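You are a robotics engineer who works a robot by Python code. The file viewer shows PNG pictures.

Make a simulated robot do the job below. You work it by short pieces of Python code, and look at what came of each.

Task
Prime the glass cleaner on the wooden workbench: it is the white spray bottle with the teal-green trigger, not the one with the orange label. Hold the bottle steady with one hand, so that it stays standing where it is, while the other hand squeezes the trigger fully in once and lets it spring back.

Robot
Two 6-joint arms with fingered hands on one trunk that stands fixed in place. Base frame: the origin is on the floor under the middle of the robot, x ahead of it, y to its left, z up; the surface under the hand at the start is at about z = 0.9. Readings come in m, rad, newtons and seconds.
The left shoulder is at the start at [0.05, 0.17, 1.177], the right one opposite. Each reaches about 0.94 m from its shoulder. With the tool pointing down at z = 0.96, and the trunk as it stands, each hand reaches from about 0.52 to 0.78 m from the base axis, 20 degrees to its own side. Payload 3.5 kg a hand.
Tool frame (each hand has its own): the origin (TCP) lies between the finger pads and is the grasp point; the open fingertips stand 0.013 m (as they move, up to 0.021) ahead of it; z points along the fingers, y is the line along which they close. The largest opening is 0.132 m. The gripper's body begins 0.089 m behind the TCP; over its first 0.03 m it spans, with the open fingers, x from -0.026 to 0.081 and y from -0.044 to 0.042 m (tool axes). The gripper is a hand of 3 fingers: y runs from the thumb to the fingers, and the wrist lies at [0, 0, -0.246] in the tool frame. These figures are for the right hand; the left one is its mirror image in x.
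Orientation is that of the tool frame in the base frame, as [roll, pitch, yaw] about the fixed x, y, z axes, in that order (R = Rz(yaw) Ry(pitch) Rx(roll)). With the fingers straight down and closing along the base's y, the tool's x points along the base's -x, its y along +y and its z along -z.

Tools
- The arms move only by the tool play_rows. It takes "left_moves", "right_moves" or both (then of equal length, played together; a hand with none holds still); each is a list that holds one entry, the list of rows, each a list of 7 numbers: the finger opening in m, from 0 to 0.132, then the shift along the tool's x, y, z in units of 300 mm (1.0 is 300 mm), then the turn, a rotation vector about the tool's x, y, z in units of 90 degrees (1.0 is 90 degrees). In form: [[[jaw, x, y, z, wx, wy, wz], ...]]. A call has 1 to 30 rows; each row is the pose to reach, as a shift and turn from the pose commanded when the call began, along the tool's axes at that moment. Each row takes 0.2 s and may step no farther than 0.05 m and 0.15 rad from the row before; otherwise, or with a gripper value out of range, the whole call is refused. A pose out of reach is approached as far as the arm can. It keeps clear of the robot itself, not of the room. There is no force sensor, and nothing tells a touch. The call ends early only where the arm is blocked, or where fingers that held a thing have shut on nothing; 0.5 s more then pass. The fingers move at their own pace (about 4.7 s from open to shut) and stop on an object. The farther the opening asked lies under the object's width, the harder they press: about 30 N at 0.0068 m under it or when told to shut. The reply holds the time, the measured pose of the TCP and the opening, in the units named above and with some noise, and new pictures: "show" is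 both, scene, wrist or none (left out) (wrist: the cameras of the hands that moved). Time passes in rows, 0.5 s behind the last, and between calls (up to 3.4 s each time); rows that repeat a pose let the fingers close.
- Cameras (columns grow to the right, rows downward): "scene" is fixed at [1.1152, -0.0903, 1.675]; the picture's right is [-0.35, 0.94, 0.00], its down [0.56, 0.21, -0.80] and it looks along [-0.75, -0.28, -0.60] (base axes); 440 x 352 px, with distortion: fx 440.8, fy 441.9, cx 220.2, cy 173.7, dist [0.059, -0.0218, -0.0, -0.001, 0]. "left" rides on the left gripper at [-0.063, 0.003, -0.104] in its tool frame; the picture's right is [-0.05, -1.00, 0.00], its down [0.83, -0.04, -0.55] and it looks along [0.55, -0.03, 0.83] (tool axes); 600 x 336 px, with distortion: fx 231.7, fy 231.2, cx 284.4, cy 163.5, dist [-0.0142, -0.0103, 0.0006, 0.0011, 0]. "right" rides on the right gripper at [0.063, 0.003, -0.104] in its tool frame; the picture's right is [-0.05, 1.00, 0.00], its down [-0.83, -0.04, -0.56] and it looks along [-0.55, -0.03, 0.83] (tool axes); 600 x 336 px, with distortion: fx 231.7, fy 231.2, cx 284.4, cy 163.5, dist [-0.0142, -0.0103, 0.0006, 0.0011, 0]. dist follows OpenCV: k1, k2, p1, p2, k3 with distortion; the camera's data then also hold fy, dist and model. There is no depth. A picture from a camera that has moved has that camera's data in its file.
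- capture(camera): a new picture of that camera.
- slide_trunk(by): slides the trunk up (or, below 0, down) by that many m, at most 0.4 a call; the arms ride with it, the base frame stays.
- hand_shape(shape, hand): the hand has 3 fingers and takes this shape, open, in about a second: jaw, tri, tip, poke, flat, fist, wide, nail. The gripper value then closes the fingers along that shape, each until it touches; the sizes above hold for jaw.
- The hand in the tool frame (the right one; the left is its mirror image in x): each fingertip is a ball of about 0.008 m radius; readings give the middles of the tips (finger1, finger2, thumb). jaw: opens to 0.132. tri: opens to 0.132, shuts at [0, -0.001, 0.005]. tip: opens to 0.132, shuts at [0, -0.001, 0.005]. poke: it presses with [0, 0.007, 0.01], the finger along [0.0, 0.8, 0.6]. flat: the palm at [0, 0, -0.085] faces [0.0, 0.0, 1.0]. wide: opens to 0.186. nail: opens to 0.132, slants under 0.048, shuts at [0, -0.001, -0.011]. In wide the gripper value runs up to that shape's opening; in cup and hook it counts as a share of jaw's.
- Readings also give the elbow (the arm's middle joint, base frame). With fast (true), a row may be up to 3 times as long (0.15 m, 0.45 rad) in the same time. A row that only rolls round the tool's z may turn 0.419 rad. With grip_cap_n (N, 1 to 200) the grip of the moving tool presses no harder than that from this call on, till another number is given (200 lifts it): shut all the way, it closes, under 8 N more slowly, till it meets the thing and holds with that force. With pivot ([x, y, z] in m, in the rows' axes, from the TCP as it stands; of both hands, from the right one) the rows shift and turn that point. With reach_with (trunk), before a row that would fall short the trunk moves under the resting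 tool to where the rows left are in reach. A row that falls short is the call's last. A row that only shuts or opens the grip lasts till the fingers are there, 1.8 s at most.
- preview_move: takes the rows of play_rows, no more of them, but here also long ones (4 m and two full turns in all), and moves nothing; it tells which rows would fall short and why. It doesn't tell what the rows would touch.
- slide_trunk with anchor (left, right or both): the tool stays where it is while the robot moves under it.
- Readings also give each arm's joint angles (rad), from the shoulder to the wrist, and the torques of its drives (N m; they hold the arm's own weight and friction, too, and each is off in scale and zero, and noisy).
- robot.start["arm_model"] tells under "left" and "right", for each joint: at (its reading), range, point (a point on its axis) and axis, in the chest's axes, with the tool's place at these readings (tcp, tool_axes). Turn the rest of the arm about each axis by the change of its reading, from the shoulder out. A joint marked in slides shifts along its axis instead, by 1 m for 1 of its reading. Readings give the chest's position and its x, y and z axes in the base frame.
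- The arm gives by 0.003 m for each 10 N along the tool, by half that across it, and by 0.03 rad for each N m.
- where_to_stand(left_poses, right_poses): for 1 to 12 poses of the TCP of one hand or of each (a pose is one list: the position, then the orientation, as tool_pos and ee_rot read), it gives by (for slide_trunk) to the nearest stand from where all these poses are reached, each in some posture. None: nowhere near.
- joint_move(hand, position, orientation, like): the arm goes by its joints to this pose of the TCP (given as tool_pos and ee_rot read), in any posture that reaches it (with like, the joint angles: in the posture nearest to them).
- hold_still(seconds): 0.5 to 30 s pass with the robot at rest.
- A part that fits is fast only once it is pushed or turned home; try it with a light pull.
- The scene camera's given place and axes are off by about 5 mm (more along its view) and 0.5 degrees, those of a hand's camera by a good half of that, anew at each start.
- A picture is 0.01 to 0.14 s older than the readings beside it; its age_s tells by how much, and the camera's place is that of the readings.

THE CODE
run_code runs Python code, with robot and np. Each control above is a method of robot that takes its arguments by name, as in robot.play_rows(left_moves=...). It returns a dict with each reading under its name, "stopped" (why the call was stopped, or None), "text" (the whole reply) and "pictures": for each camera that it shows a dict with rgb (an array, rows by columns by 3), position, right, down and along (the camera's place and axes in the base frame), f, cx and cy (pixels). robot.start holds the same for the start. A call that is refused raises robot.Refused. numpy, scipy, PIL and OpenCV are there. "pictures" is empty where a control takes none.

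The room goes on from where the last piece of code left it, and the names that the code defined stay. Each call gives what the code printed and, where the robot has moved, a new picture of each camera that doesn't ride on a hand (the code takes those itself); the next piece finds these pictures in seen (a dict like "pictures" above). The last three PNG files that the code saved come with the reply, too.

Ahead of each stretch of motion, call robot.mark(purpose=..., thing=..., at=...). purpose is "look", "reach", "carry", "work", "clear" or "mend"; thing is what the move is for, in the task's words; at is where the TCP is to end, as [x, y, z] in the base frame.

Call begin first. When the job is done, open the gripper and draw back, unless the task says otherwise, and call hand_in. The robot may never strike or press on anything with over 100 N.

Request:
begin()

```text
The code runs in /workdir/runs/start0.
clock: 0.0
left_tool_pos: [0.6224, -0.0131, 1.1924]
left_ee_rot: [3.14, 0.001, 3.141]
left_grip_width: 0.1318
left_shape: jaw
left_fingertips: [[-0.0121, 0.0738, 0.0054], [0.0118, 0.0737, 0.0043], [-0.0003, -0.0752, 0.004]]
left_joint angles: [-0.309, 1.983, 0.0, 0.236, 0.0, -1.983, 1.88]
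left_joint torques: [0.18, 13.79, -0.2, 10.09, -0.03, 0.04, 0.05]
left_elbow: [0.5344, 0.015, 1.3974]
right_tool_pos: [0.2547, -0.7881, 1.1419]
right_ee_rot: [3.139, -0.001, 3.139]
right_grip_width: 0.1322
right_shape: jaw
right_fingertips: [[0.0117, 0.0743, 0.0051], [-0.0129, 0.0742, 0.0055], [0.0002, -0.0751, 0.0039]]
right_joint angles: [1.25, 1.887, 0.0, 0.265, 0.0, -1.887, -2.82]
right_joint torques: [0.53, 21.09, 0.22, 5.65, -0.02, 0.16, -0.05]
right_elbow: [0.2243, -0.6966, 1.3589]
trunk travel left (down, up): [-0.662, 0.048]
chest position: [-0.0007, -0.0012, 1.1748]
chest axes: [[1.0, 0.0, 0.0001], [0.0, 1.0, 0.0009], [-0.0001, -0.0009, 1.0]]
at 0 s; pictures: scene
```

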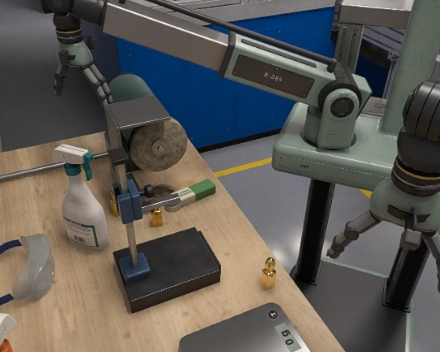

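```python
from PIL import Image
import json
print({k:v for k,v in robot.start.items() if k not in('pictures','text')})
def save(p,name,s=2):
    im=Image.fromarray(np.asarray(p['rgb']).astype(np.uint8)); im=im.resize((im.width*s,im.height*s),Image.LANCZOS); im.save(name)
P={}
for c in ['scene','left','right']:
    r=robot.capture(camera=c)
    p=r['pictures'][c]; P[c]=p
    print(c,{k:v for k,v in p.items() if k!='rgb'})
    save(p,c+'.png',3 if c=='scene' else 2)
```

```text
{'stopped': None, 'clock': 0.0, 'left_tool_pos': [0.6224, -0.0131, 1.1924], 'left_ee_rot': [3.14, 0.001, 3.141], 'left_grip_width': 0.1318, 'left_shape': 'jaw', 'left_fingertips': [[-0.0121, 0.0738, 0.0054], [0.0118, 0.0737, 0.0043], [-0.0003, -0.0752, 0.004]], 'left_joint angles': [-0.309, 1.983, 0.0, 0.236, 0.0, -1.983, 1.88], 'left_joint torques': [0.18, 13.79, -0.2, 10.09, -0.03, 0.04, 0.05], 'left_elbow': [0.5344, 0.015, 1.3974], 'right_tool_pos': [0.2547, -0.7881, 1.1419], 'right_ee_rot': [3.139, -0.001, 3.139], 'right_grip_width': 0.1322, 'right_shape': 'jaw', 'right_fingertips': [[0.0117, 0.0743, 0.0051], [-0.0129, 0.0742, 0.0055], [0.0002, -0.0751, 0.0039]], 'right_joint angles': [1.25, 1.887, 0.0, 0.265, 0.0, -1.887, -2.82], 'right_joint torques': [0.53, 21.09, 0.22, 5.65, -0.02, 0.16, -0.05], 'right_elbow': [0.2243, -0.6966, 1.3589], 'trunk travel left (down, up)': [-0.662, 0.048], 'chest position': [-0.0007, -0.0012, 1.1748], 'chest axes': [[1.0, 0.0, 0.0001], [0.0, 1.0, 0.0009], [-0.0001, -0.0009, 1.0]], 'arm_model': {'left': {'at': [-0.3084, 1.98269, 0.00017, 0.23562, -0.00035, -1.98217, 1.8792], 'range': [[-1.8675, 1.8675], [0.66323, 2.40855], [0.0, 0.0], [0.0, 0.27925], [-2.86234, 2.86234], [-2.00713, 2.00713], [-3.00197, 3.00197]], 'point': [[0.0501, 0.171, -0.1295], [0.0501, 0.1711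, 0.0005], [0.3121, 0.0878, 0.1207], [0.5353, 0.0167, 0.2231], [0.5353, 0.0167, 0.2231], [0.6226, -0.011, 0.2631], [0.6226, -0.0111, 0.1981]], 'axis': [[0.0001, 0.0009, 1.0], [-0.3035, -0.9528, 0.0009], [0.0, 0.0, 0.0], [0.8732, -0.2778, 0.4005], [-0.8732, 0.2778, -0.4005], [-0.3034, -0.9529, 0.0006], [-0.0004, 0.0008, 1.0]], 'slides': [False, False, False, True, False, False, False], 'tcp': [0.6227, -0.0112, 0.0168], 'tool_axes': [[-1.0, -0.0001, -0.0004], [-0.0001, 1.0, -0.0008], [0.0004, -0.0008, -1.0]]}, 'right': {'at': [1.25, 1.88722, 0.0, 0.26494, 0.0, -1.8874, -2.82063], 'range': [[-1.8675, 1.8675], [0.66323, 2.40855], [0.0, 0.0], [0.0, 0.27925], [-2.86234, 2.86234], [-2.00713, 2.00713], [-3.00197, 3.00197]], 'point': [[0.0501, -0.169, -0.1291], [0.0501, -0.1689, 0.0009], [0.14, -0.4394, 0.0945], [0.2255, -0.6963, 0.1834], [0.2255, -0.6963, 0.1834], [0.2554, -0.7865, 0.2146], [0.2554, -0.7866, 0.1496]], 'axis': [[-0.0001, -0.0009, -1.0], [-0.949, -0.3154, 0.0004], [0.0, 0.0, 0.0], [0.2997, -0.9015, 0.312], [0.2997, -0.9015, 0.312], [-0.949, -0.3153, 0.0004], [-0.0002, -0.0009, -1.0]], 'slides': [False, False, False, True, False, False, False], 'tcp': [0.2554, -0.7867, -0.0317], 'tool_axes': [[-1.0, 0.0001, 0.0002], [0.0001, 1.0, -0.0009], [-0.0002, -0.0009, -1.0]]}}}
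scene {'position': array([ 1.1152, -0.0903,  1.675 ]), 'right': array([-0.3521,  0.936 ,  0.    ]), 'down': array([ 0.5606,  0.2109, -0.8008]), 'along': array([-0.7495, -0.282 , -0.5989]), 'f': 440.8, 'cx': 220.2, 'cy': 173.7, 'fy': 441.9, 'dist': array([ 0.059 , -0.0218, -0.    , -0.001 ,  0.    ]), 'model': 'radial', 'age_s': 0.032}
left {'position': array([ 0.6855, -0.0105,  1.2967]), 'right': array([ 0.0511, -0.9986, -0.0026]), 'down': array([-0.8313, -0.044 ,  0.5541]), 'along': array([-0.5535, -0.0261, -0.8324]), 'f': 231.7, 'cx': 284.4, 'cy': 163.5, 'fy': 231.2, 'dist': array([-0.0142, -0.0103,  0.0006,  0.0011,  0.    ]), 'model': 'radial', 'age_s': 0.046}
right {'position': array([ 0.1932, -0.7848,  1.2473]), 'right': array([ 5.200e-02,  9.986e-01, -6.000e-04]), 'down': array([ 0.8315, -0.043 ,  0.5539]), 'along': array([ 0.553 , -0.0293, -0.8326]), 'f': 231.7, 'cx': 284.4, 'cy': 163.5, 'fy': 231.2, 'dist': array([-0.0142, -0.0103,  0.0006,  0.0011,  0.    ]), 'model': 'radial', 'age_s': 0.049}
at 0 s; pictures: scene.png, left.png, right.png
```

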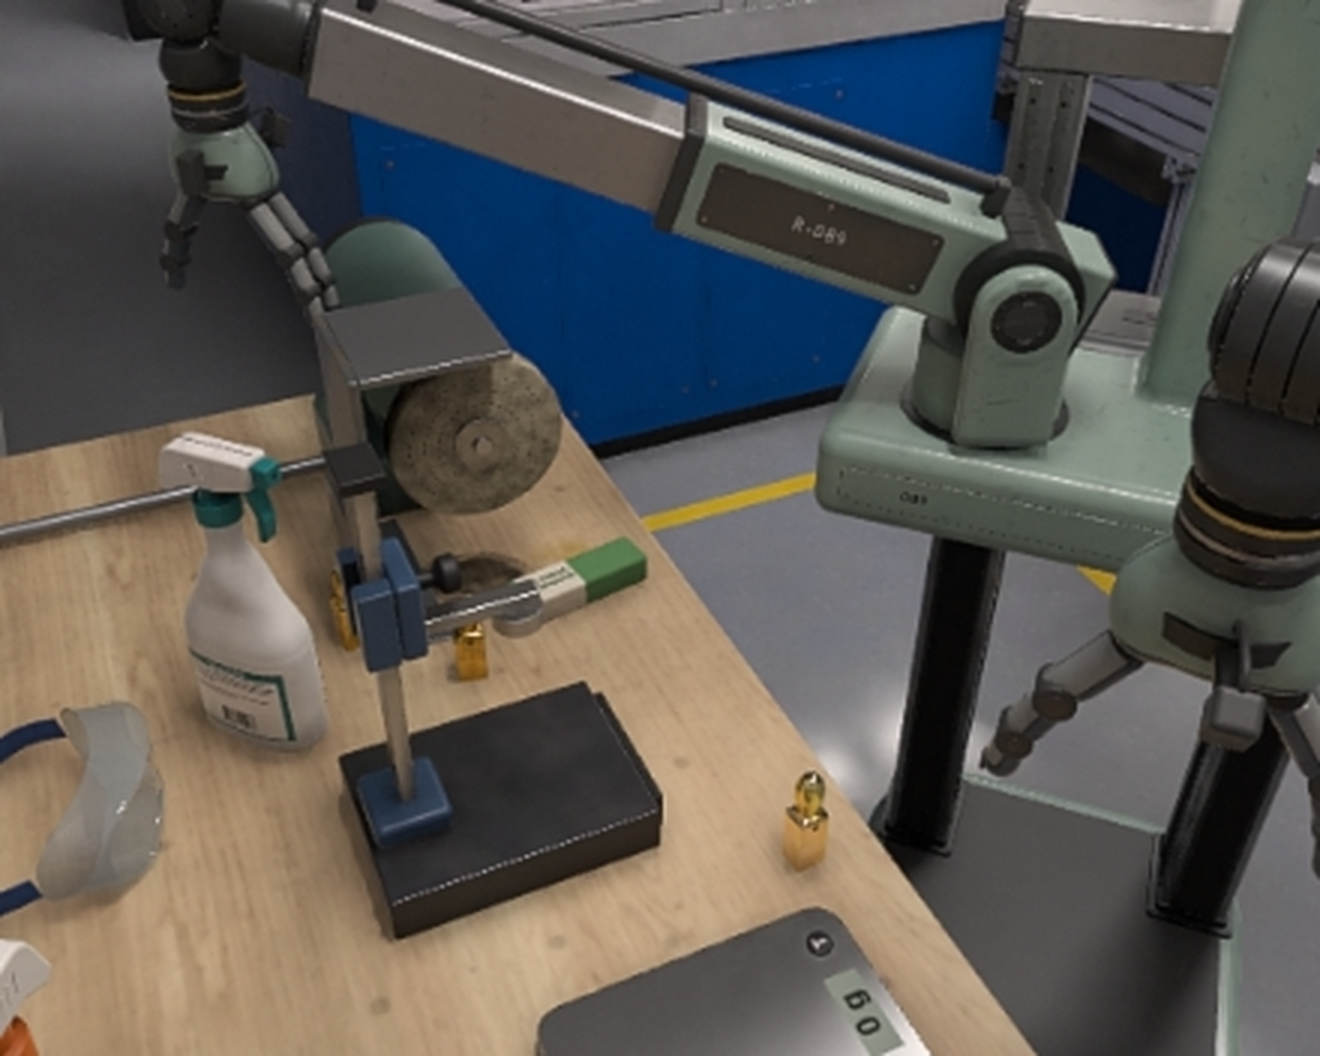

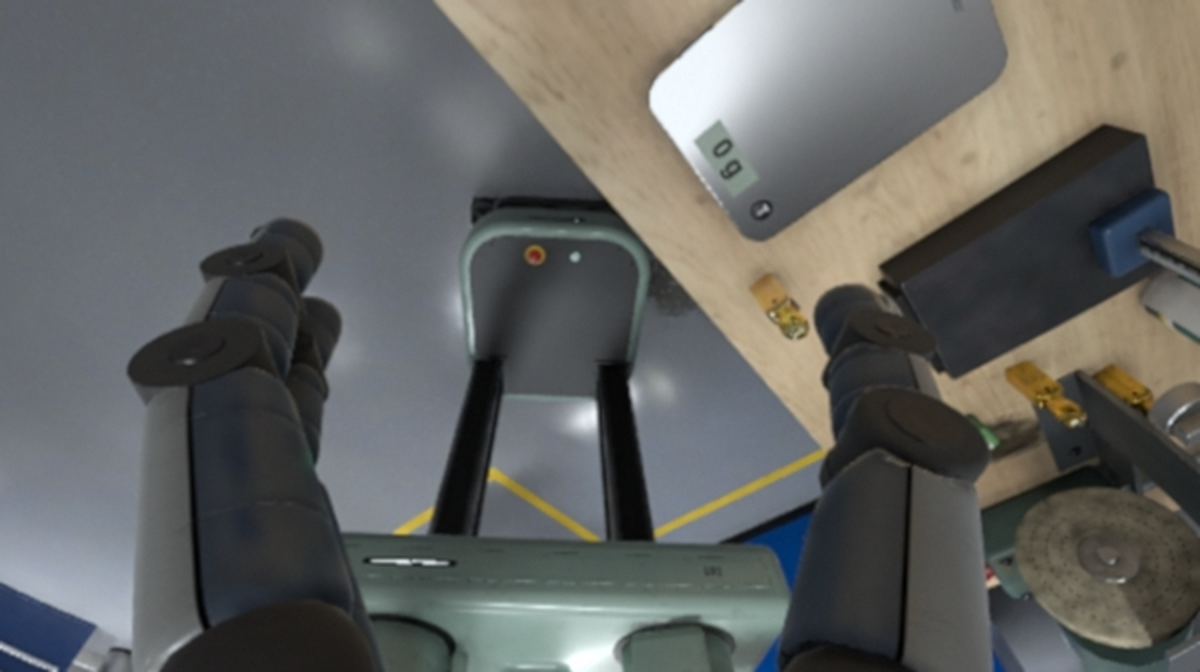

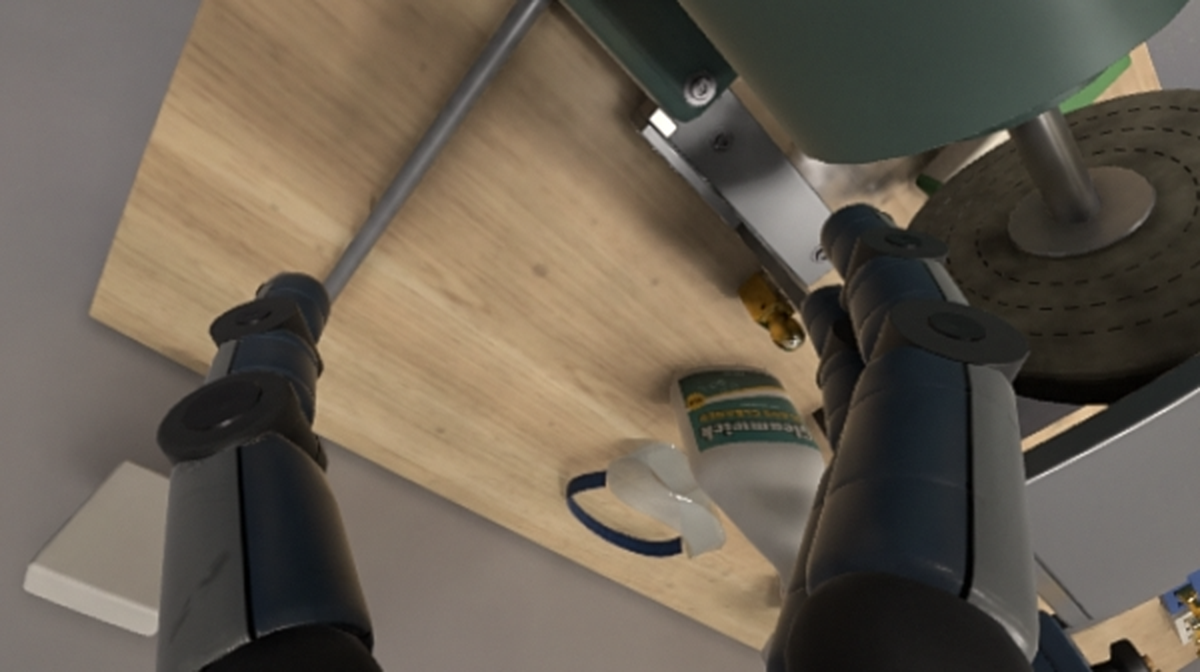

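```python
import cv2
from scipy.spatial.transform import Rotation as Rot
def K_(p): return np.array([[p['f'],0,p['cx']],[0,p['fy'],p['cy']],[0,0,1.]])
def ray(p,u,v):
    xy=cv2.undistortPoints(np.array([[[u,v]]],float),K_(p),np.asarray(p['dist'],float)).ravel()
    d=xy[0]*np.asarray(p['right'])+xy[1]*np.asarray(p['down'])+np.asarray(p['along'])
    return np.asarray(p['position']),d/np.linalg.norm(d)
def onz(p,u,v,z):
    o,d=ray(p,u,v); return o+d*(z-o[2])/d[2]
def proj(p,X):
    X=np.atleast_2d(X).astype(float)-np.asarray(p['position'])
    C=np.stack([X@p['right'],X@p['down'],X@p['along']],1)
    uv,_=cv2.projectPoints(C,np.zeros(3),np.zeros(3),K_(p),np.asarray(p['dist'],float))
    return uv.reshape(-1,2)
def tri(*rays):
    A=np.zeros((3,3));b=np.zeros(3)
    for o,d in rays:
        M=np.eye(3)-np.outer(d,d);A+=M;b+=M@o
    X=np.linalg.solve(A,b)
    return X,[round(float(np.linalg.norm(np.cross(X-o,d))),4) for o,d in rays]
def crop(p,box,name,s=6,grid=10):
    from PIL import ImageDraw
    im=Image.fromarray(np.asarray(p['rgb']).astype(np.uint8)).crop(box); im=im.resize((im.width*s,im.height*s),Image.BICUBIC)
    d=ImageDraw.Draw(im)
    if grid:
        for u in range((box[0]//grid+1)*grid,box[2],grid):
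            x=(u-box[0]+.5)*s; d.line([x,0,x,8],fill='red'); d.text((x+2,8),str(u),fill='red')
        for v in range((box[1]//grid+1)*grid,box[3],grid):
            y=(v-box[1]+.5)*s; d.line([0,y,8,y],fill='red'); d.text((10,y-4),str(v),fill='red')
    im.save(name)
np.set_printoptions(precision=4,suppress=True)
S=P['scene']
crop(S,(30,130,160,270),'a.png',8)
crop(P['right'],(270,120,440,336),'b.png',5)
crop(P['left'],(480,50,600,260),'c.png',5)
for n,(u,v) in dict(bottlebase=(88,243),glasses=(33,270),standA=(132,312),standB=(220,281),edge1=(198,149),edge2=(345,351),brass=(268,288),brass2=(157,226),corner=(0,153),corner2=(104,131),other=(3,351)).items():
    print(n,onz(S,u,v,0.9))
print(tri(ray(S,268,288),ray(P['left'],382,141)))
print(tri(ray(S,270,258),ray(P['left'],398,165)))
print(tri(ray(S,273,314),ray(P['left'],381,104.5)))
```

```text
bottlebase [ 0.5183 -0.6556  0.9   ]
glasses [ 0.6315 -0.7223  0.9   ]
standA [ 0.6529 -0.4581  0.9   ]
standB [ 0.5152 -0.3165  0.9   ]
edge1 [ 0.048  -0.5671  0.9   ]
edge2 [ 0.5859 -0.0365  0.9   ]
brass [ 0.4961 -0.2121  0.9   ]
brass2 [ 0.4078 -0.5272  0.9   ]
corner [ 0.2849 -1.1283  0.9   ]
corner2 [ 0.0593 -0.9036  0.9   ]
other [ 0.8105 -0.6422  0.9   ]
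(array([ 0.4754, -0.2173,  0.8778]), [0.0028, 0.0028])
(array([ 0.4702, -0.2189,  0.9636]), [0.0011, 0.0011])
(array([ 0.5567, -0.1851,  0.9017]), [0.0005, 0.0005])
at 0 s; pictures: a.png, b.png, c.png
```

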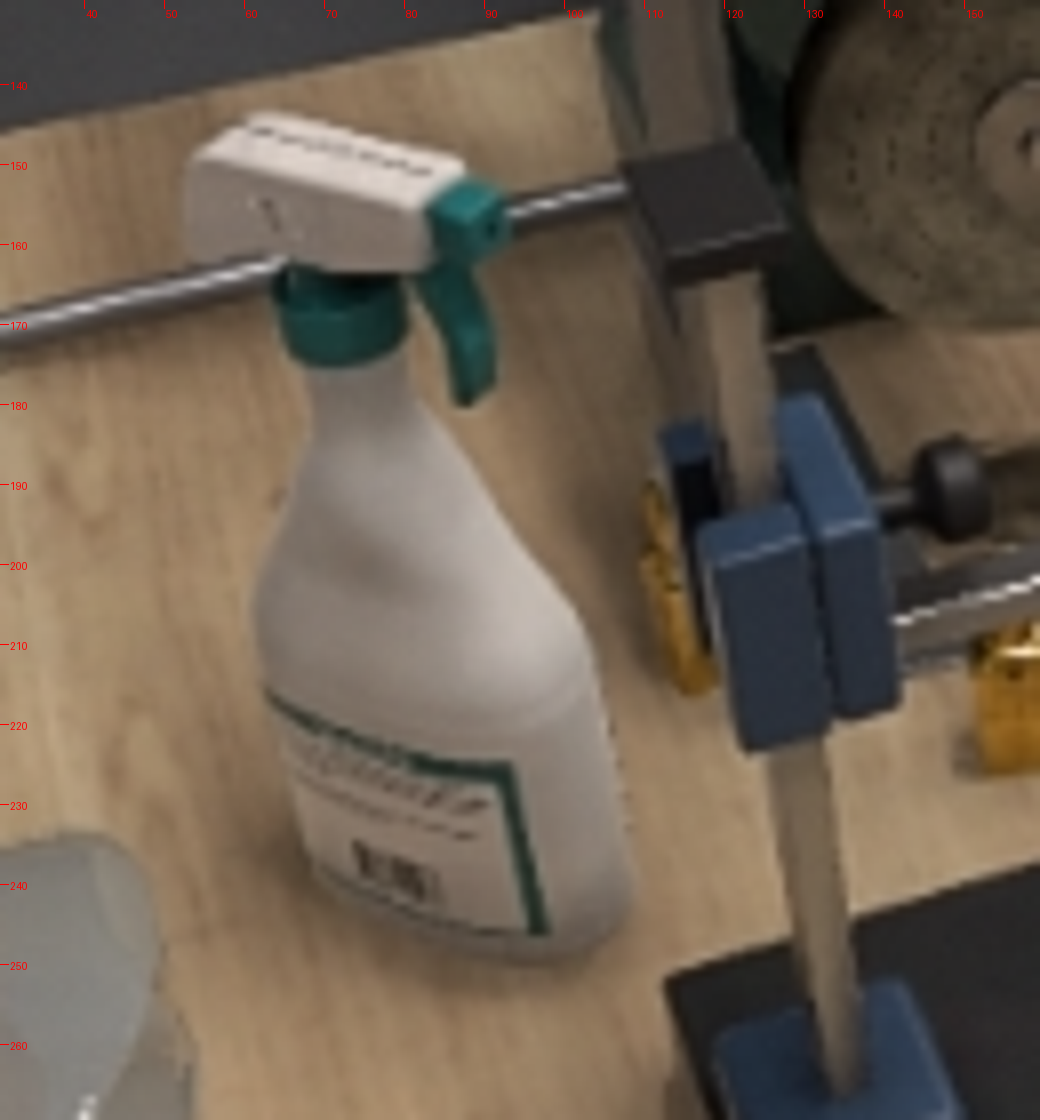

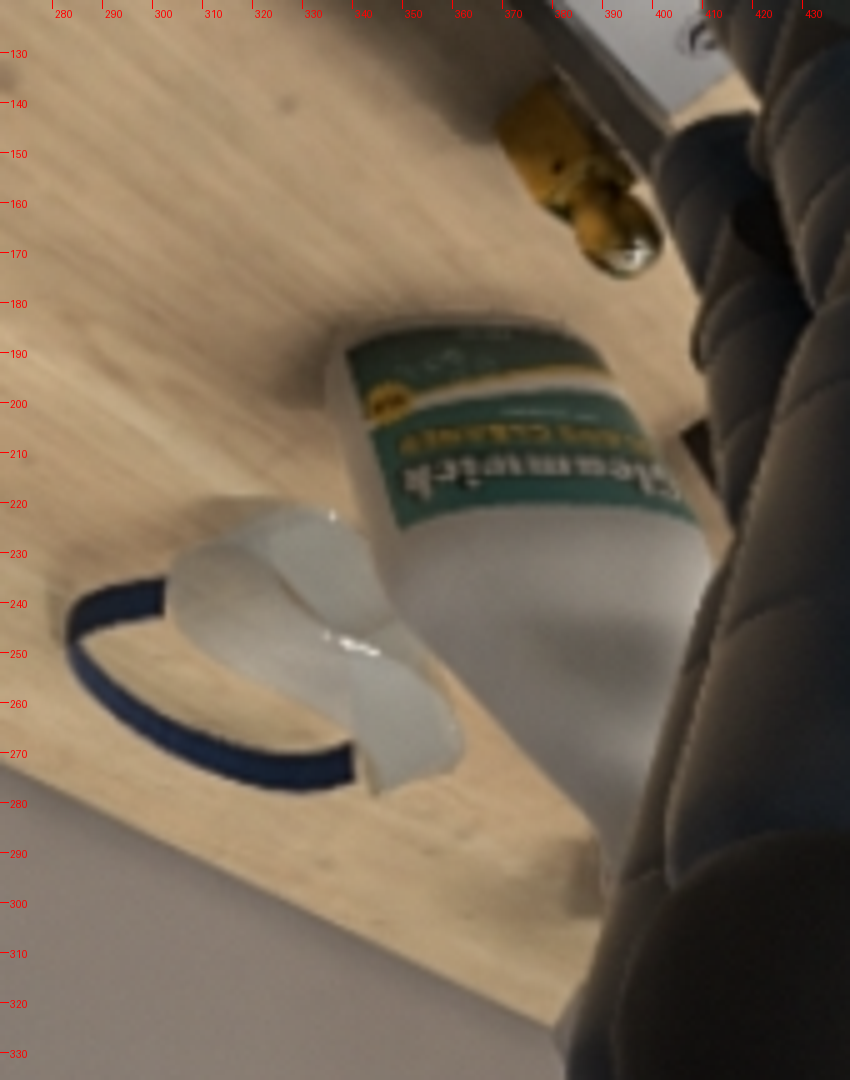

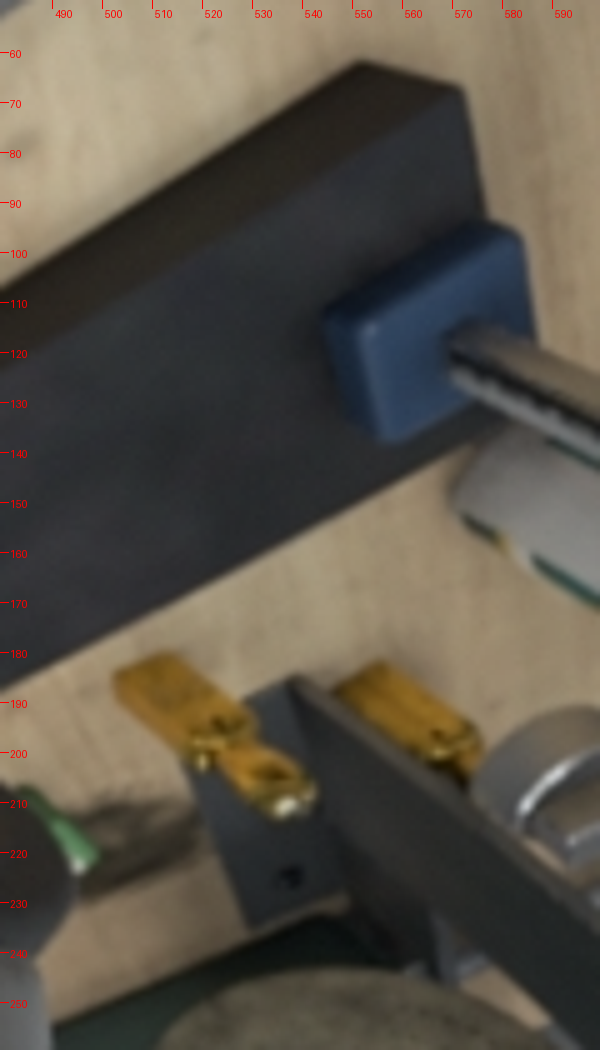

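```python
L=P['left'];Rr=P['right']
print('stand bottom corner',tri(ray(S,132,312.5),ray(L,552,61.5)))
print('stand top corner',tri(ray(S,130.5,301.5),ray(L,572,67)))
print('brass2 top',tri(ray(S,157,207),ray(L,538,210)))
print('brass3 base',tri(ray(S,116,214),ray(L,553,187),ray(Rr,376,142)))
print('brass3 top',tri(ray(S,112,190),ray(Rr,396,171)))
crop(S,(90,60,230,230),'a.png',7)
crop(S,(0,200,230,352),'b.png',5)
crop(Rr,(250,0,600,336),'c.png',3,20)
```

```text
stand bottom corner (array([ 0.6475, -0.4626,  0.8904]), [0.0008, 0.0008])
stand top corner (array([ 0.6477, -0.461 ,  0.9282]), [0.0012, 0.0012])
brass2 top (array([ 0.3994, -0.5221,  0.9723]), [0.0109, 0.0109])
brass3 base (array([ 0.3928, -0.6444,  0.897 ]), [0.0104, 0.0044, 0.0068])
brass3 top (array([ 0.3977, -0.6419,  0.9783]), [0.0078, 0.0078])
at 0 s; pictures: a.png, b.png, c.png
```

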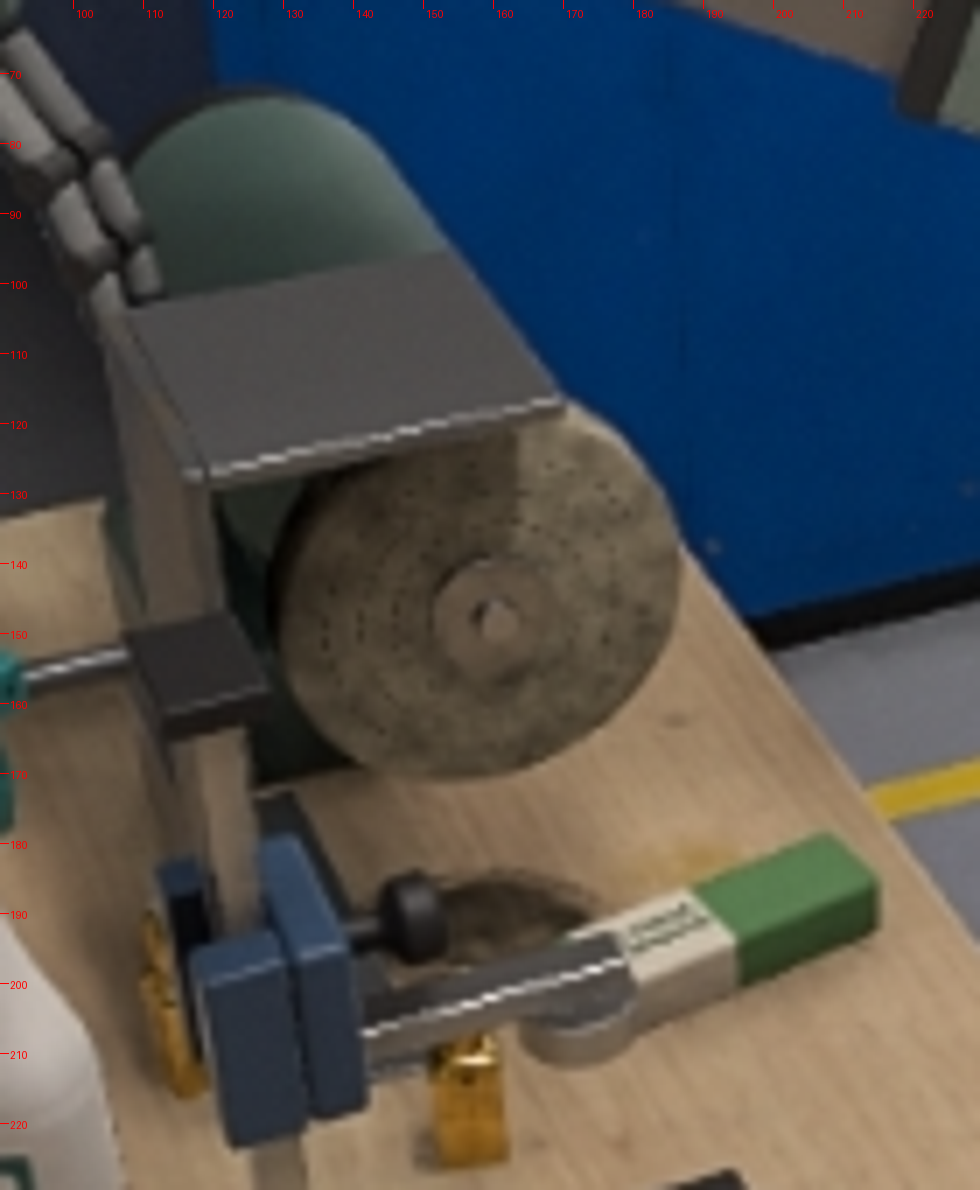

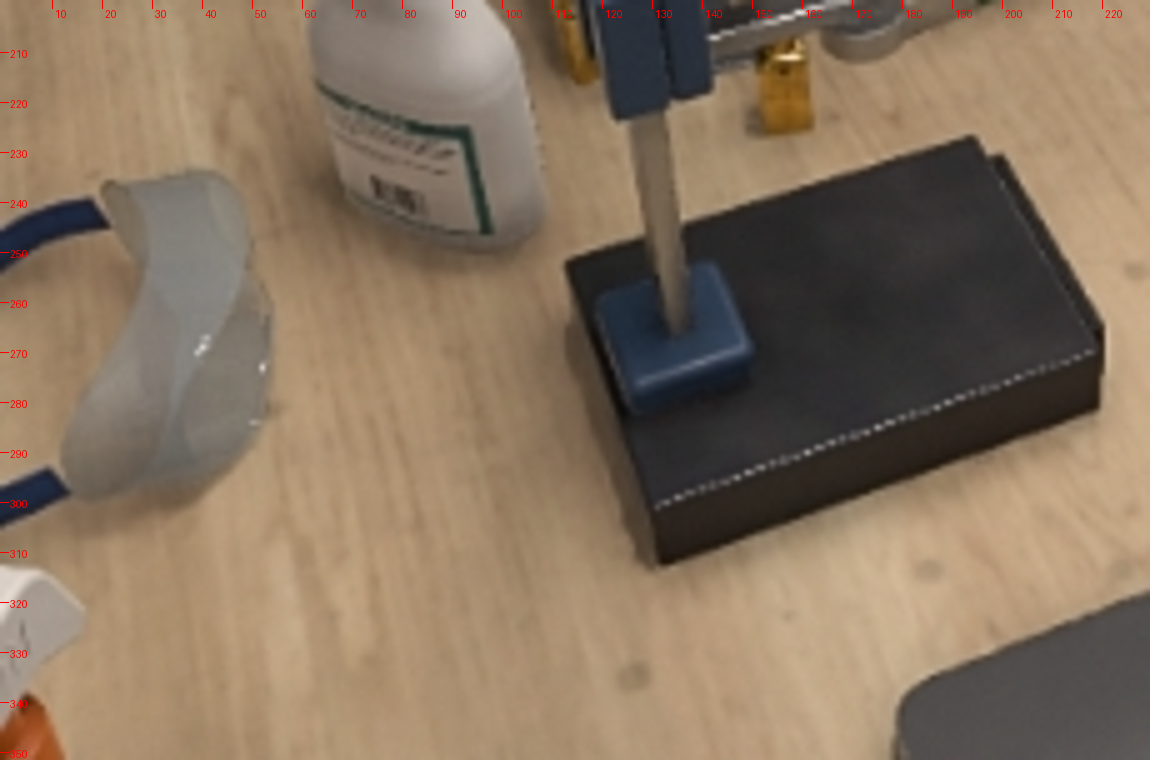

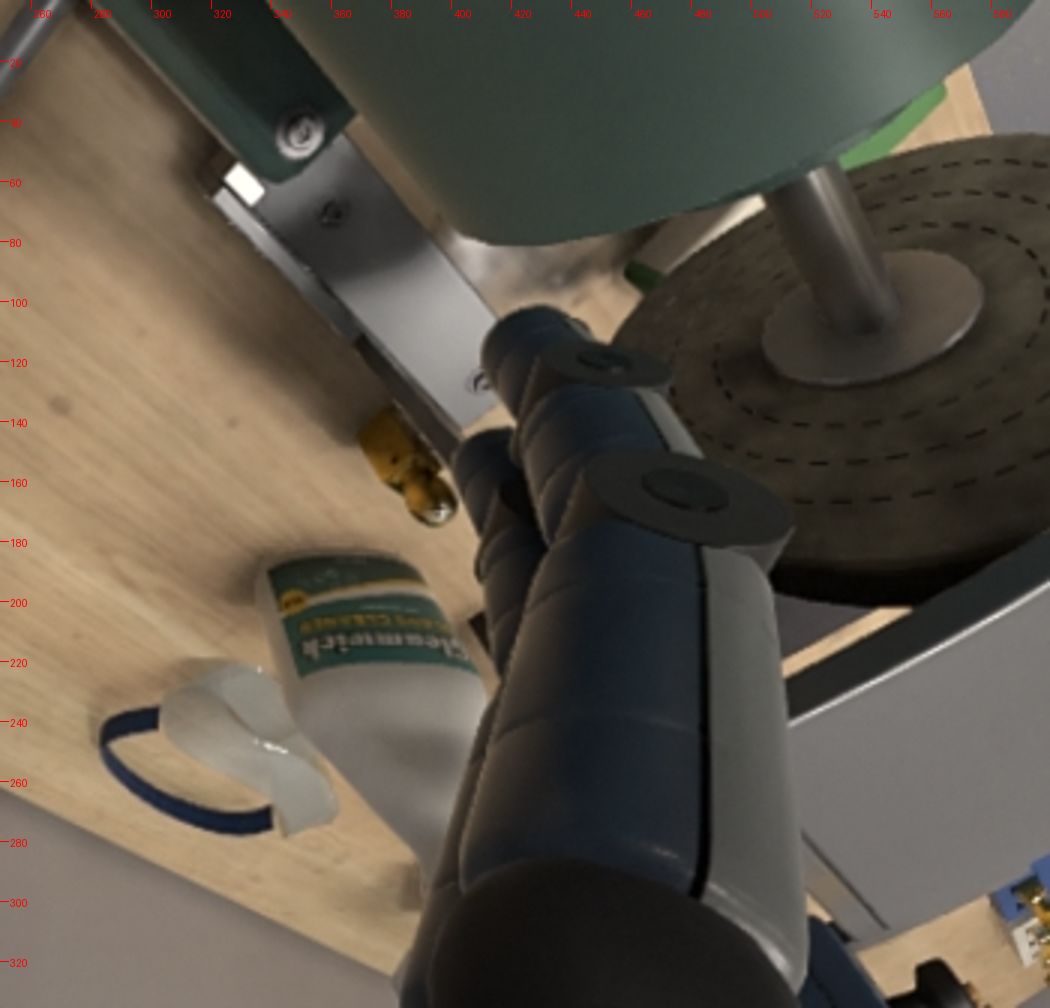

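```python
zt=0.89
for uv in [(69,240),(75,245),(85,248.5),(95,250),(103,248),(108,242)]: print('S',uv,onz(S,*uv,zt+0.003))
for uv in [(335,192),(340,186),(350,183.5),(365,182.5),(380,184),(387,187)]: print('R',uv,onz(Rr,*uv,zt+0.003))
for uv in [(570,148),(572,154),(578,138)]: print('L',uv,onz(L,*uv,zt+0.003))
def atxy(p,u,v,xy):
    o,d=ray(p,u,v); t=((np.array(xy)-o[:2])@d[:2])/(d[:2]@d[:2]); return o+t*d
print('cap ray')
for z in [1.04,1.06,1.08,1.09,1.1,1.11,1.12]: print(z,onz(S,72.3,168,z))
print('post'); b=onz(S,134.5,264,0.95); print(b); print(atxy(S,117,154,b[:2]),atxy(S,127,195,b[:2]))
print('hood')
for z in [1.1,1.15,1.18,1.2]: print(z,[onz(S,*uv,z) for uv in [(105,103),(153,95),(170,117),(117,127)]])
print('wheel hub',tri(ray(S,156,143),ray(Rr,540,105)))
print('foot',onz(Rr,404,142,zt),onz(Rr,319,64,zt),onz(L,538,184,zt))
print('rod',onz(S,0,180,zt+.005),onz(S,107,153,zt+.005),onz(Rr,268,0,zt+.005),onz(Rr,165,145,zt+.005))
print('table corners',onz(Rr,45,157,zt),onz(Rr,100,0,zt),onz(Rr,380,324,zt))
print('goggles',[onz(Rr,*uv,zt+.03) for uv in [(283,247),(303,235),(330,221),(362,267),(345,278)]])
print('goggles',[onz(S,*uv,zt+.04) for uv in [(20,236),(45,235),(53,270),(12,292)]])
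```

```text
S (69, 240) [ 0.5202 -0.7098  0.893 ]
S (75, 245) [ 0.5293 -0.6861  0.893 ]
S (85, 248.5) [ 0.5308 -0.6569  0.893 ]
S (95, 250) [ 0.5267 -0.6318  0.893 ]
S (103, 248) [ 0.5146 -0.6175  0.893 ]
S (108, 242) [ 0.4932 -0.6172  0.893 ]
R (335, 192) [ 0.5023 -0.6998  0.893 ]
R (340, 186) [ 0.4872 -0.691   0.893 ]
R (350, 183.5) [ 0.482 -0.672  0.893]
R (365, 182.5) [ 0.481  -0.6431  0.893 ]
R (380, 184) [ 0.4863 -0.6132  0.893 ]
R (387, 187) [ 0.4946 -0.598   0.893 ]
L (570, 148) [ 0.4883 -0.6179  0.893 ]
L (572, 154) [ 0.4744 -0.6341  0.893 ]
L (578, 138) [ 0.5123 -0.6198  0.893 ]
cap ray
1.04 [ 0.4254 -0.7338  1.04  ]
1.06 [ 0.4472 -0.7135  1.06  ]
1.08 [ 0.4689 -0.6932  1.08  ]
1.09 [ 0.4798 -0.6831  1.09  ]
1.1 [ 0.4906 -0.673   1.1   ]
1.11 [ 0.5015 -0.6628  1.11  ]
1.12 [ 0.5123 -0.6527  1.12  ]
post
[ 0.5752 -0.4902  0.95  ]
[ 0.5741 -0.4887  1.2347] [ 0.5708 -0.4842  1.1398]
hood
1.1 [array([ 0.204 , -0.7716,  1.1   ]), array([ 0.1138, -0.6714,  1.1   ]), array([ 0.2101, -0.5715,  1.1   ]), array([ 0.3035, -0.6739,  1.1   ])]
1.15 [array([ 0.2832, -0.7123,  1.15  ]), array([ 0.2009, -0.6208,  1.15  ]), array([ 0.2888, -0.5296,  1.15  ]), array([ 0.3741, -0.6232,  1.15  ])]
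1.18 [array([ 0.3308, -0.6768,  1.18  ]), array([ 0.2531, -0.5905,  1.18  ]), array([ 0.336 , -0.5045,  1.18  ]), array([ 0.4165, -0.5927,  1.18  ])]
1.2 [array([ 0.3625, -0.6531,  1.2   ]), array([ 0.2879, -0.5703,  1.2   ]), array([ 0.3675, -0.4878,  1.2   ]), array([ 0.4447, -0.5724,  1.2   ])]
wheel hub (array([ 0.272 , -0.5779,  1.0602]), [0.0073, 0.0073])
foot [ 0.396  -0.5862  0.89  ] [ 0.2604 -0.7386  0.89  ] [ 0.3895 -0.6107  0.89  ]
rod [ 0.3888 -1.0362  0.895 ] [ 0.1628 -0.828   0.895 ] [ 0.1801 -0.805   0.895 ] [ 0.3776 -1.0033  0.895 ]
table corners [ 0.3923 -1.2461  0.89  ] [ 0.1643 -1.0222  0.89  ] [ 1.1262 -0.4974  0.89  ]
goggles [array([ 0.635 , -0.8112,  0.92  ]), array([ 0.5964, -0.7662,  0.92  ]), array([ 0.556, -0.711,  0.92 ]), array([ 0.7224, -0.624 ,  0.92  ]), array([ 0.7687, -0.6607,  0.92  ])]
goggles [array([ 0.5765, -0.7952,  0.93  ]), array([ 0.5539, -0.7431,  0.93  ]), array([ 0.6356, -0.6576,  0.93  ]), array([ 0.7121, -0.6986,  0.93  ])]
at 0 s; pictures: none, as the robot has not moved
```

```python
def avg(c,n=8):
    ps=[robot.capture(camera=c)['pictures'][c] for _ in range(n)]
    p=dict(ps[-1]); p['rgb']=np.mean([np.asarray(q['rgb'],float) for q in ps],0)
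    for k in ['position','right','down','along']: p[k]=np.mean([q[k] for q in ps],0)
    return p
S0=avg('scene',6)
crop(S0,(45,135,105,200),'a.png',16,5)
crop(S0,(30,0,130,115),'b.png',8,10)
crop(S0,(315,70,440,300),'c.png',4,10)
for z in [1.15,1.16,1.17]:
    a=onz(S,60,145.3,z);b=onz(S,83.5,151,z);print(a,b,np.degrees(np.arctan2(*(b-a)[[1,0]])))
print(onz(S,178,197,1.12),onz(S,141,207,1.12),onz(S,149,190,1.13))
print(robot.capture(camera='scene').get('clock'))
```

```text
[ 0.4843 -0.6966  1.15  ] [ 0.4852 -0.6371  1.15  ] 89.14770198020388
[ 0.4963 -0.6851  1.16  ] [ 0.4972 -0.6267  1.16  ] 89.14770198020388
[ 0.5083 -0.6735  1.17  ] [ 0.5092 -0.6163  1.17  ] 89.14770198020398
[ 0.5211 -0.4023  1.12  ] [ 0.5727 -0.4556  1.12  ] [ 0.5323 -0.459   1.13  ]
None
at 0 s; pictures: a.png, b.png, c.png
```

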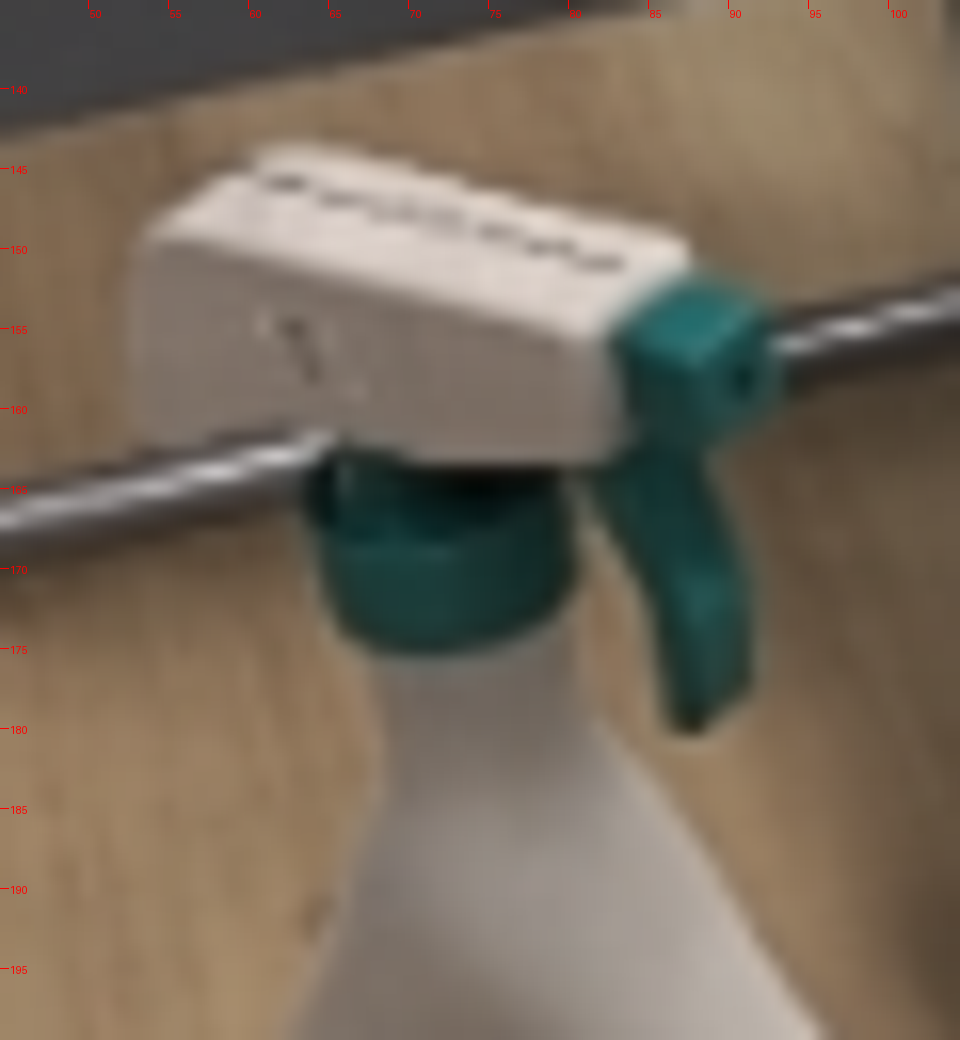

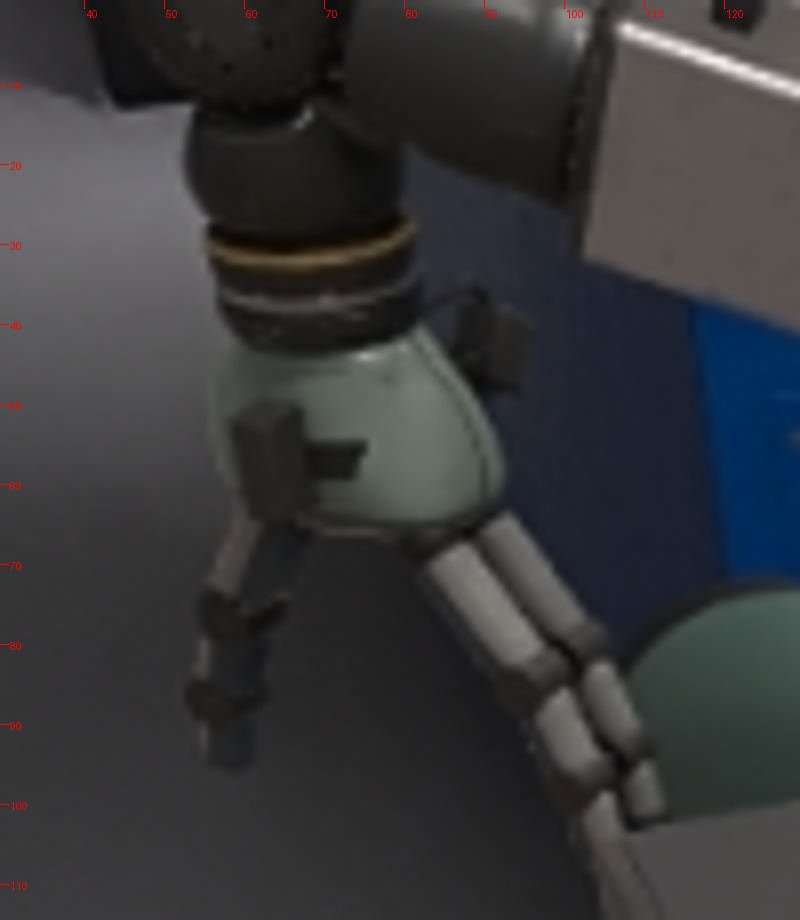

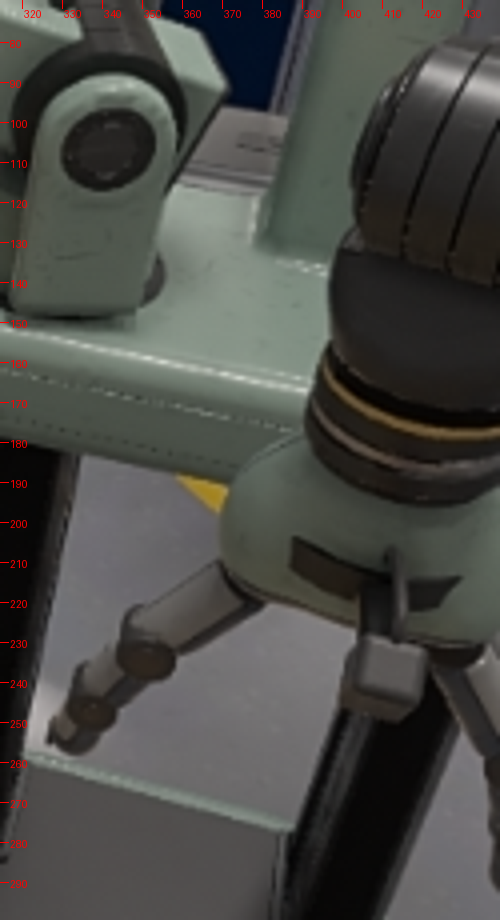

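```python
def onx(p,u,v,x):
    o,d=ray(p,u,v); return o+d*(x-o[0])/d[0]
x0=0.505
for n,uv,dx in [('nozzle hole',(91,158),0),('ridge back',(60,145.3),0),('ridge front',(83.5,151),0),('trig tip mid',(90,178.7),0),('trig tip near',(88.3,180.5),.006),('trig tip far',(91.7,177),-.006),('trig knee far',(91.5,170.5),-.006),('trig top far',(88.5,163),-.006),('trig back near knee',(85,172.5),.006),('trig back near top',(81,164.5),.006),('cap top c',(71.8,164),0),('cap bot c',(72.6,170.5),0),('neck bot c',(74.7,180),0),('shroud rear bottom',(53.5,162),.013),('shroud rear top',(53.5,149),.013),('shroud front bot',(83,163),.013),('shroud front top',(81,156),.013),('shoulder',(82.5,207),0)]:
    print(n,onx(S,*uv,x0+dx))
def frame(z,y):
    z=np.array(z,float);z/=np.linalg.norm(z);y=np.array(y,float);y-=z*(y@z);y/=np.linalg.norm(y);return np.stack([np.cross(y,z),y,z],1)
def rpy(R): return Rot.from_matrix(R).as_euler('xyz').tolist()
def dirv(az,tilt): a,t=np.radians([az,tilt]); return np.array([np.cos(a)*np.cos(t),np.sin(a)*np.cos(t),-np.sin(t)])
for az,tilt in [(90,90),(90,80),(60,60),(45,45),(40,45),(30,50)]:
    a=np.radians(az);R=frame(dirv(az,tilt),[np.sin(a),-np.cos(a),0])
    print(az,tilt,robot.where_to_stand(right_poses=[[0.505,-0.66,1.08]+rpy(R)])['text'])
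for az,tilt in [(-60,0),(-60,15),(-70,10),(-60,25)]:
    a=np.radians(az);R=frame(dirv(az,tilt),[np.sin(a),-np.cos(a),0])
    print(az,tilt,robot.where_to_stand(left_poses=[[0.503,-0.625,1.10]+rpy(R)])['text'])
```

```text
nozzle hole [ 0.505  -0.6049  1.1528]
ridge back [ 0.505  -0.6767  1.1672]
ridge front [ 0.505  -0.6199  1.1665]
trig tip mid [ 0.505  -0.6191  1.0952]
trig tip near [ 0.511  -0.6195  1.0946]
trig tip far [ 0.499  -0.6188  1.0956]
trig knee far [ 0.499  -0.6156  1.1138]
trig top far [ 0.499  -0.6191  1.1326]
trig back near knee [ 0.511  -0.6233  1.1149]
trig back near top [ 0.511  -0.6289  1.1342]
cap top c [ 0.505  -0.6582  1.1241]
cap bot c [ 0.505  -0.6604  1.1064]
neck bot c [ 0.505  -0.6612  1.0803]
shroud rear bottom [ 0.518  -0.6933  1.1292]
shroud rear top [ 0.518  -0.6837  1.1644]
shroud front bot [ 0.518  -0.6167  1.1458]
shroud front top [ 0.518  -0.6177  1.163 ]
shoulder [ 0.505 -0.658  1.003]
90 90 by: None
90 80 by: None
60 60 by: None
45 45 by: None
40 45 by: None
30 50 by: 0.0
solution.py:74: UserWarning: Gimbal lock detected. Setting third angle to zero since it is not possible to uniquely determine all angles.
-60 0 by: None
-60 15 by: None
-70 10 by: None
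-60 25 by: None
at 0 s; pictures: scene
```

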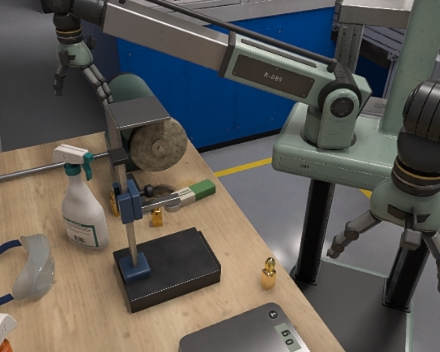

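```python
import warnings; warnings.filterwarnings('ignore')
st=robot.start
cur={h:(np.array(st[h+'_tool_pos']),Rot.from_euler('xyz',st[h+'_ee_rot']).as_matrix()) for h in ['left','right']}
def row(h,p,R,g,base=None):
    p0,R0=base or cur[h]
    return [float(g)]+((R0.T@(np.array(p)-p0))/0.3).tolist()+(Rot.from_matrix(R0.T@R).as_rotvec()/(np.pi/2)).tolist()
def prev(h,poses,g=0.1):
    try: return robot.preview_move(**{h+'_moves':[[row(h,p,R,g) for p,R in poses]]})['text']
    except robot.Refused as e: return 'REF '+str(e)
SH={'left':np.array([0.05,0.17,1.176]),'right':np.array([0.05,-0.17,1.176])}
for az,tilt in [(90,90),(90,80),(60,60),(45,45),(40,45),(30,50)]:
    a=np.radians(az);R=frame(dirv(az,tilt),[np.sin(a),-np.cos(a),0]);p=np.array([0.505,-0.66,1.09])
    print(az,tilt,np.linalg.norm(p-.246*R[:,2]-SH['right']),prev('right',[(p,R)]))
for az,tilt in [(-60,1),(-60,15),(-70,10),(-60,25)]:
  for sg in [1,-1]:
    a=np.radians(az);R=frame(dirv(az,tilt),sg*np.array([np.sin(a),-np.cos(a),0]));p=np.array([0.503,-0.625,1.10])
    print(az,tilt,sg,np.linalg.norm(p-.246*R[:,2]-SH['left']),prev('left',[(p,R)]))
```

```text
90 90 0.6875499981819504 every row is in reach
right fingertips at the last pose, as now bent (base frame): [[0.579, -0.647, 1.087], [0.579, -0.671, 1.087], [0.43, -0.659, 1.088]]
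90 80 0.7177958742055369 right hand would fall short: row 1 (row 1: joint 3 at its end (1 is at the shoulder); short by 0.104 m and 0.576 rad; no clear posture reaches the last pose from here; it does with the tool turned by [0.0, -0.524, -0.087] rad about the base axes; with reach_with the robot looks for a place from which the rows are in reach)
right fingertips at the last pose, as now bent (base frame): [[0.579, -0.646, 1.089], [0.579, -0.67, 1.085], [0.43, -0.659, 1.088]]
60 60 0.725823281031443 right hand would fall short: row 1 (row 1: joint 3 at its end (1 is at the shoulder); short by 0.241 m and 1.815 rad; no clear posture reaches the last pose from here; it does with the tool turned by [-0.227, -0.401, -0.262] rad about the base axes; with reach_with the robot looks for a place from which the rows are in reach)
right fingertips at the last pose, as now bent (base frame): [[0.576, -0.685, 1.093], [0.566, -0.703, 1.082], [0.441, -0.62, 1.088]]
45 45 0.7026577387849897 right hand would fall short: row 1 (row 1: joint 3 at its end (1 is at the shoulder); short by 0.263 m and 2.234 rad; no clear posture reaches the last pose from here; it does with the tool turned by [-0.122, -0.14, -0.192] rad about the base axes; with reach_with the robot looks for a place from which the rows are in reach)
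right fingertips at the last pose, as now bent (base frame): [[0.566, -0.703, 1.097], [0.554, -0.715, 1.08], [0.454, -0.604, 1.089]]
40 45 0.6880654319964467 right hand would fall short: row 1 (row 1: joint 3 at its end (1 is at the shoulder); short by 0.263 m and 2.304 rad; another posture of the arm reaches the last pose; with reach_with the robot looks for a place from which the rows are in reach)
right fingertips at the last pose, as now bent (base frame): [[0.562, -0.708, 1.097], [0.549, -0.719, 1.08], [0.459, -0.6, 1.089]]
30 50 0.6599162904668584 right hand would fall short: row 1 (row 1: joint 3 at its end (1 is at the shoulder); short by 0.259 m and 2.409 rad; another posture of the arm reaches the last pose; with reach_with the robot looks for a place from which the rows are in reach)
right fingertips at the last pose, as now bent (base frame): [[0.553, -0.717, 1.096], [0.537, -0.726, 1.08], [0.47, -0.593, 1.088]]
-60 1 1 0.6728794892416439 left hand would fall short: row 1 (row 1: joint 6 at its end (1 is at the shoulder); short by 0.282 m and 1.082 rad; another posture of the arm reaches the last pose; with reach_with the robot looks for a place from which the rows are in reach)
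left fingertips at the last pose, as now bent (base frame): [[0.442, -0.666, 1.09], [0.442, -0.666, 1.114], [0.571, -0.59, 1.101]]
-60 1 -1 0.6728794892416439 left hand would fall short: row 1 (row 1: joint 6 at its end (1 is at the shoulder); short by 0.024 m and 0.07 rad; another posture of the arm reaches the last pose; with reach_with the robot looks for a place from which the rows are in reach)
left fingertips at the last pose, as now bent (base frame): [[0.57, -0.592, 1.113], [0.57, -0.592, 1.089], [0.441, -0.665, 1.102]]
-60 15 1 0.6775045453659475 left hand would fall short: row 1 (row 1: joint 6 at its end (1 is at the shoulder); short by 0.332 m and 1.239 rad; another posture of the arm reaches the last pose; with reach_with the robot looks for a place from which the rows are in reach)
left fingertips at the last pose, as now bent (base frame): [[0.44, -0.663, 1.089], [0.444, -0.668, 1.112], [0.57, -0.59, 1.1]]
-60 15 -1 0.6775045453659475 every row is in reach
left fingertips at the last pose, as now bent (base frame): [[0.572, -0.594, 1.112], [0.569, -0.589, 1.089], [0.441, -0.665, 1.101]]
-70 10 1 0.6782296817768377 left hand would fall short: row 1 (row 1: joint 6 at its end (1 is at the shoulder); short by 0.295 m and 1.047 rad; another posture of the arm reaches the last pose; with reach_with the robot looks for a place from which the rows are in reach)
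left fingertips at the last pose, as now bent (base frame): [[0.435, -0.652, 1.089], [0.436, -0.656, 1.113], [0.575, -0.602, 1.101]]
-70 10 -1 0.6782296817768377 every row is in reach
left fingertips at the last pose, as now bent (base frame): [[0.576, -0.606, 1.112], [0.574, -0.602, 1.089], [0.434, -0.654, 1.101]]
-60 25 1 0.692622689508671 left hand would fall short: row 1 (row 1: joint 6 at its end (1 is at the shoulder); short by 0.352 m and 1.274 rad; another posture of the arm reaches the last pose; with reach_with the robot looks for a place from which the rows are in reach)
left fingertips at the last pose, as now bent (base frame): [[0.439, -0.661, 1.089], [0.444, -0.67, 1.11], [0.57, -0.59, 1.1]]
-60 25 -1 0.692622689508671 every row is in reach
left fingertips at the last pose, as now bent (base frame): [[0.572, -0.596, 1.11], [0.567, -0.587, 1.088], [0.44, -0.665, 1.1]]
at 0 s; pictures: scene
```

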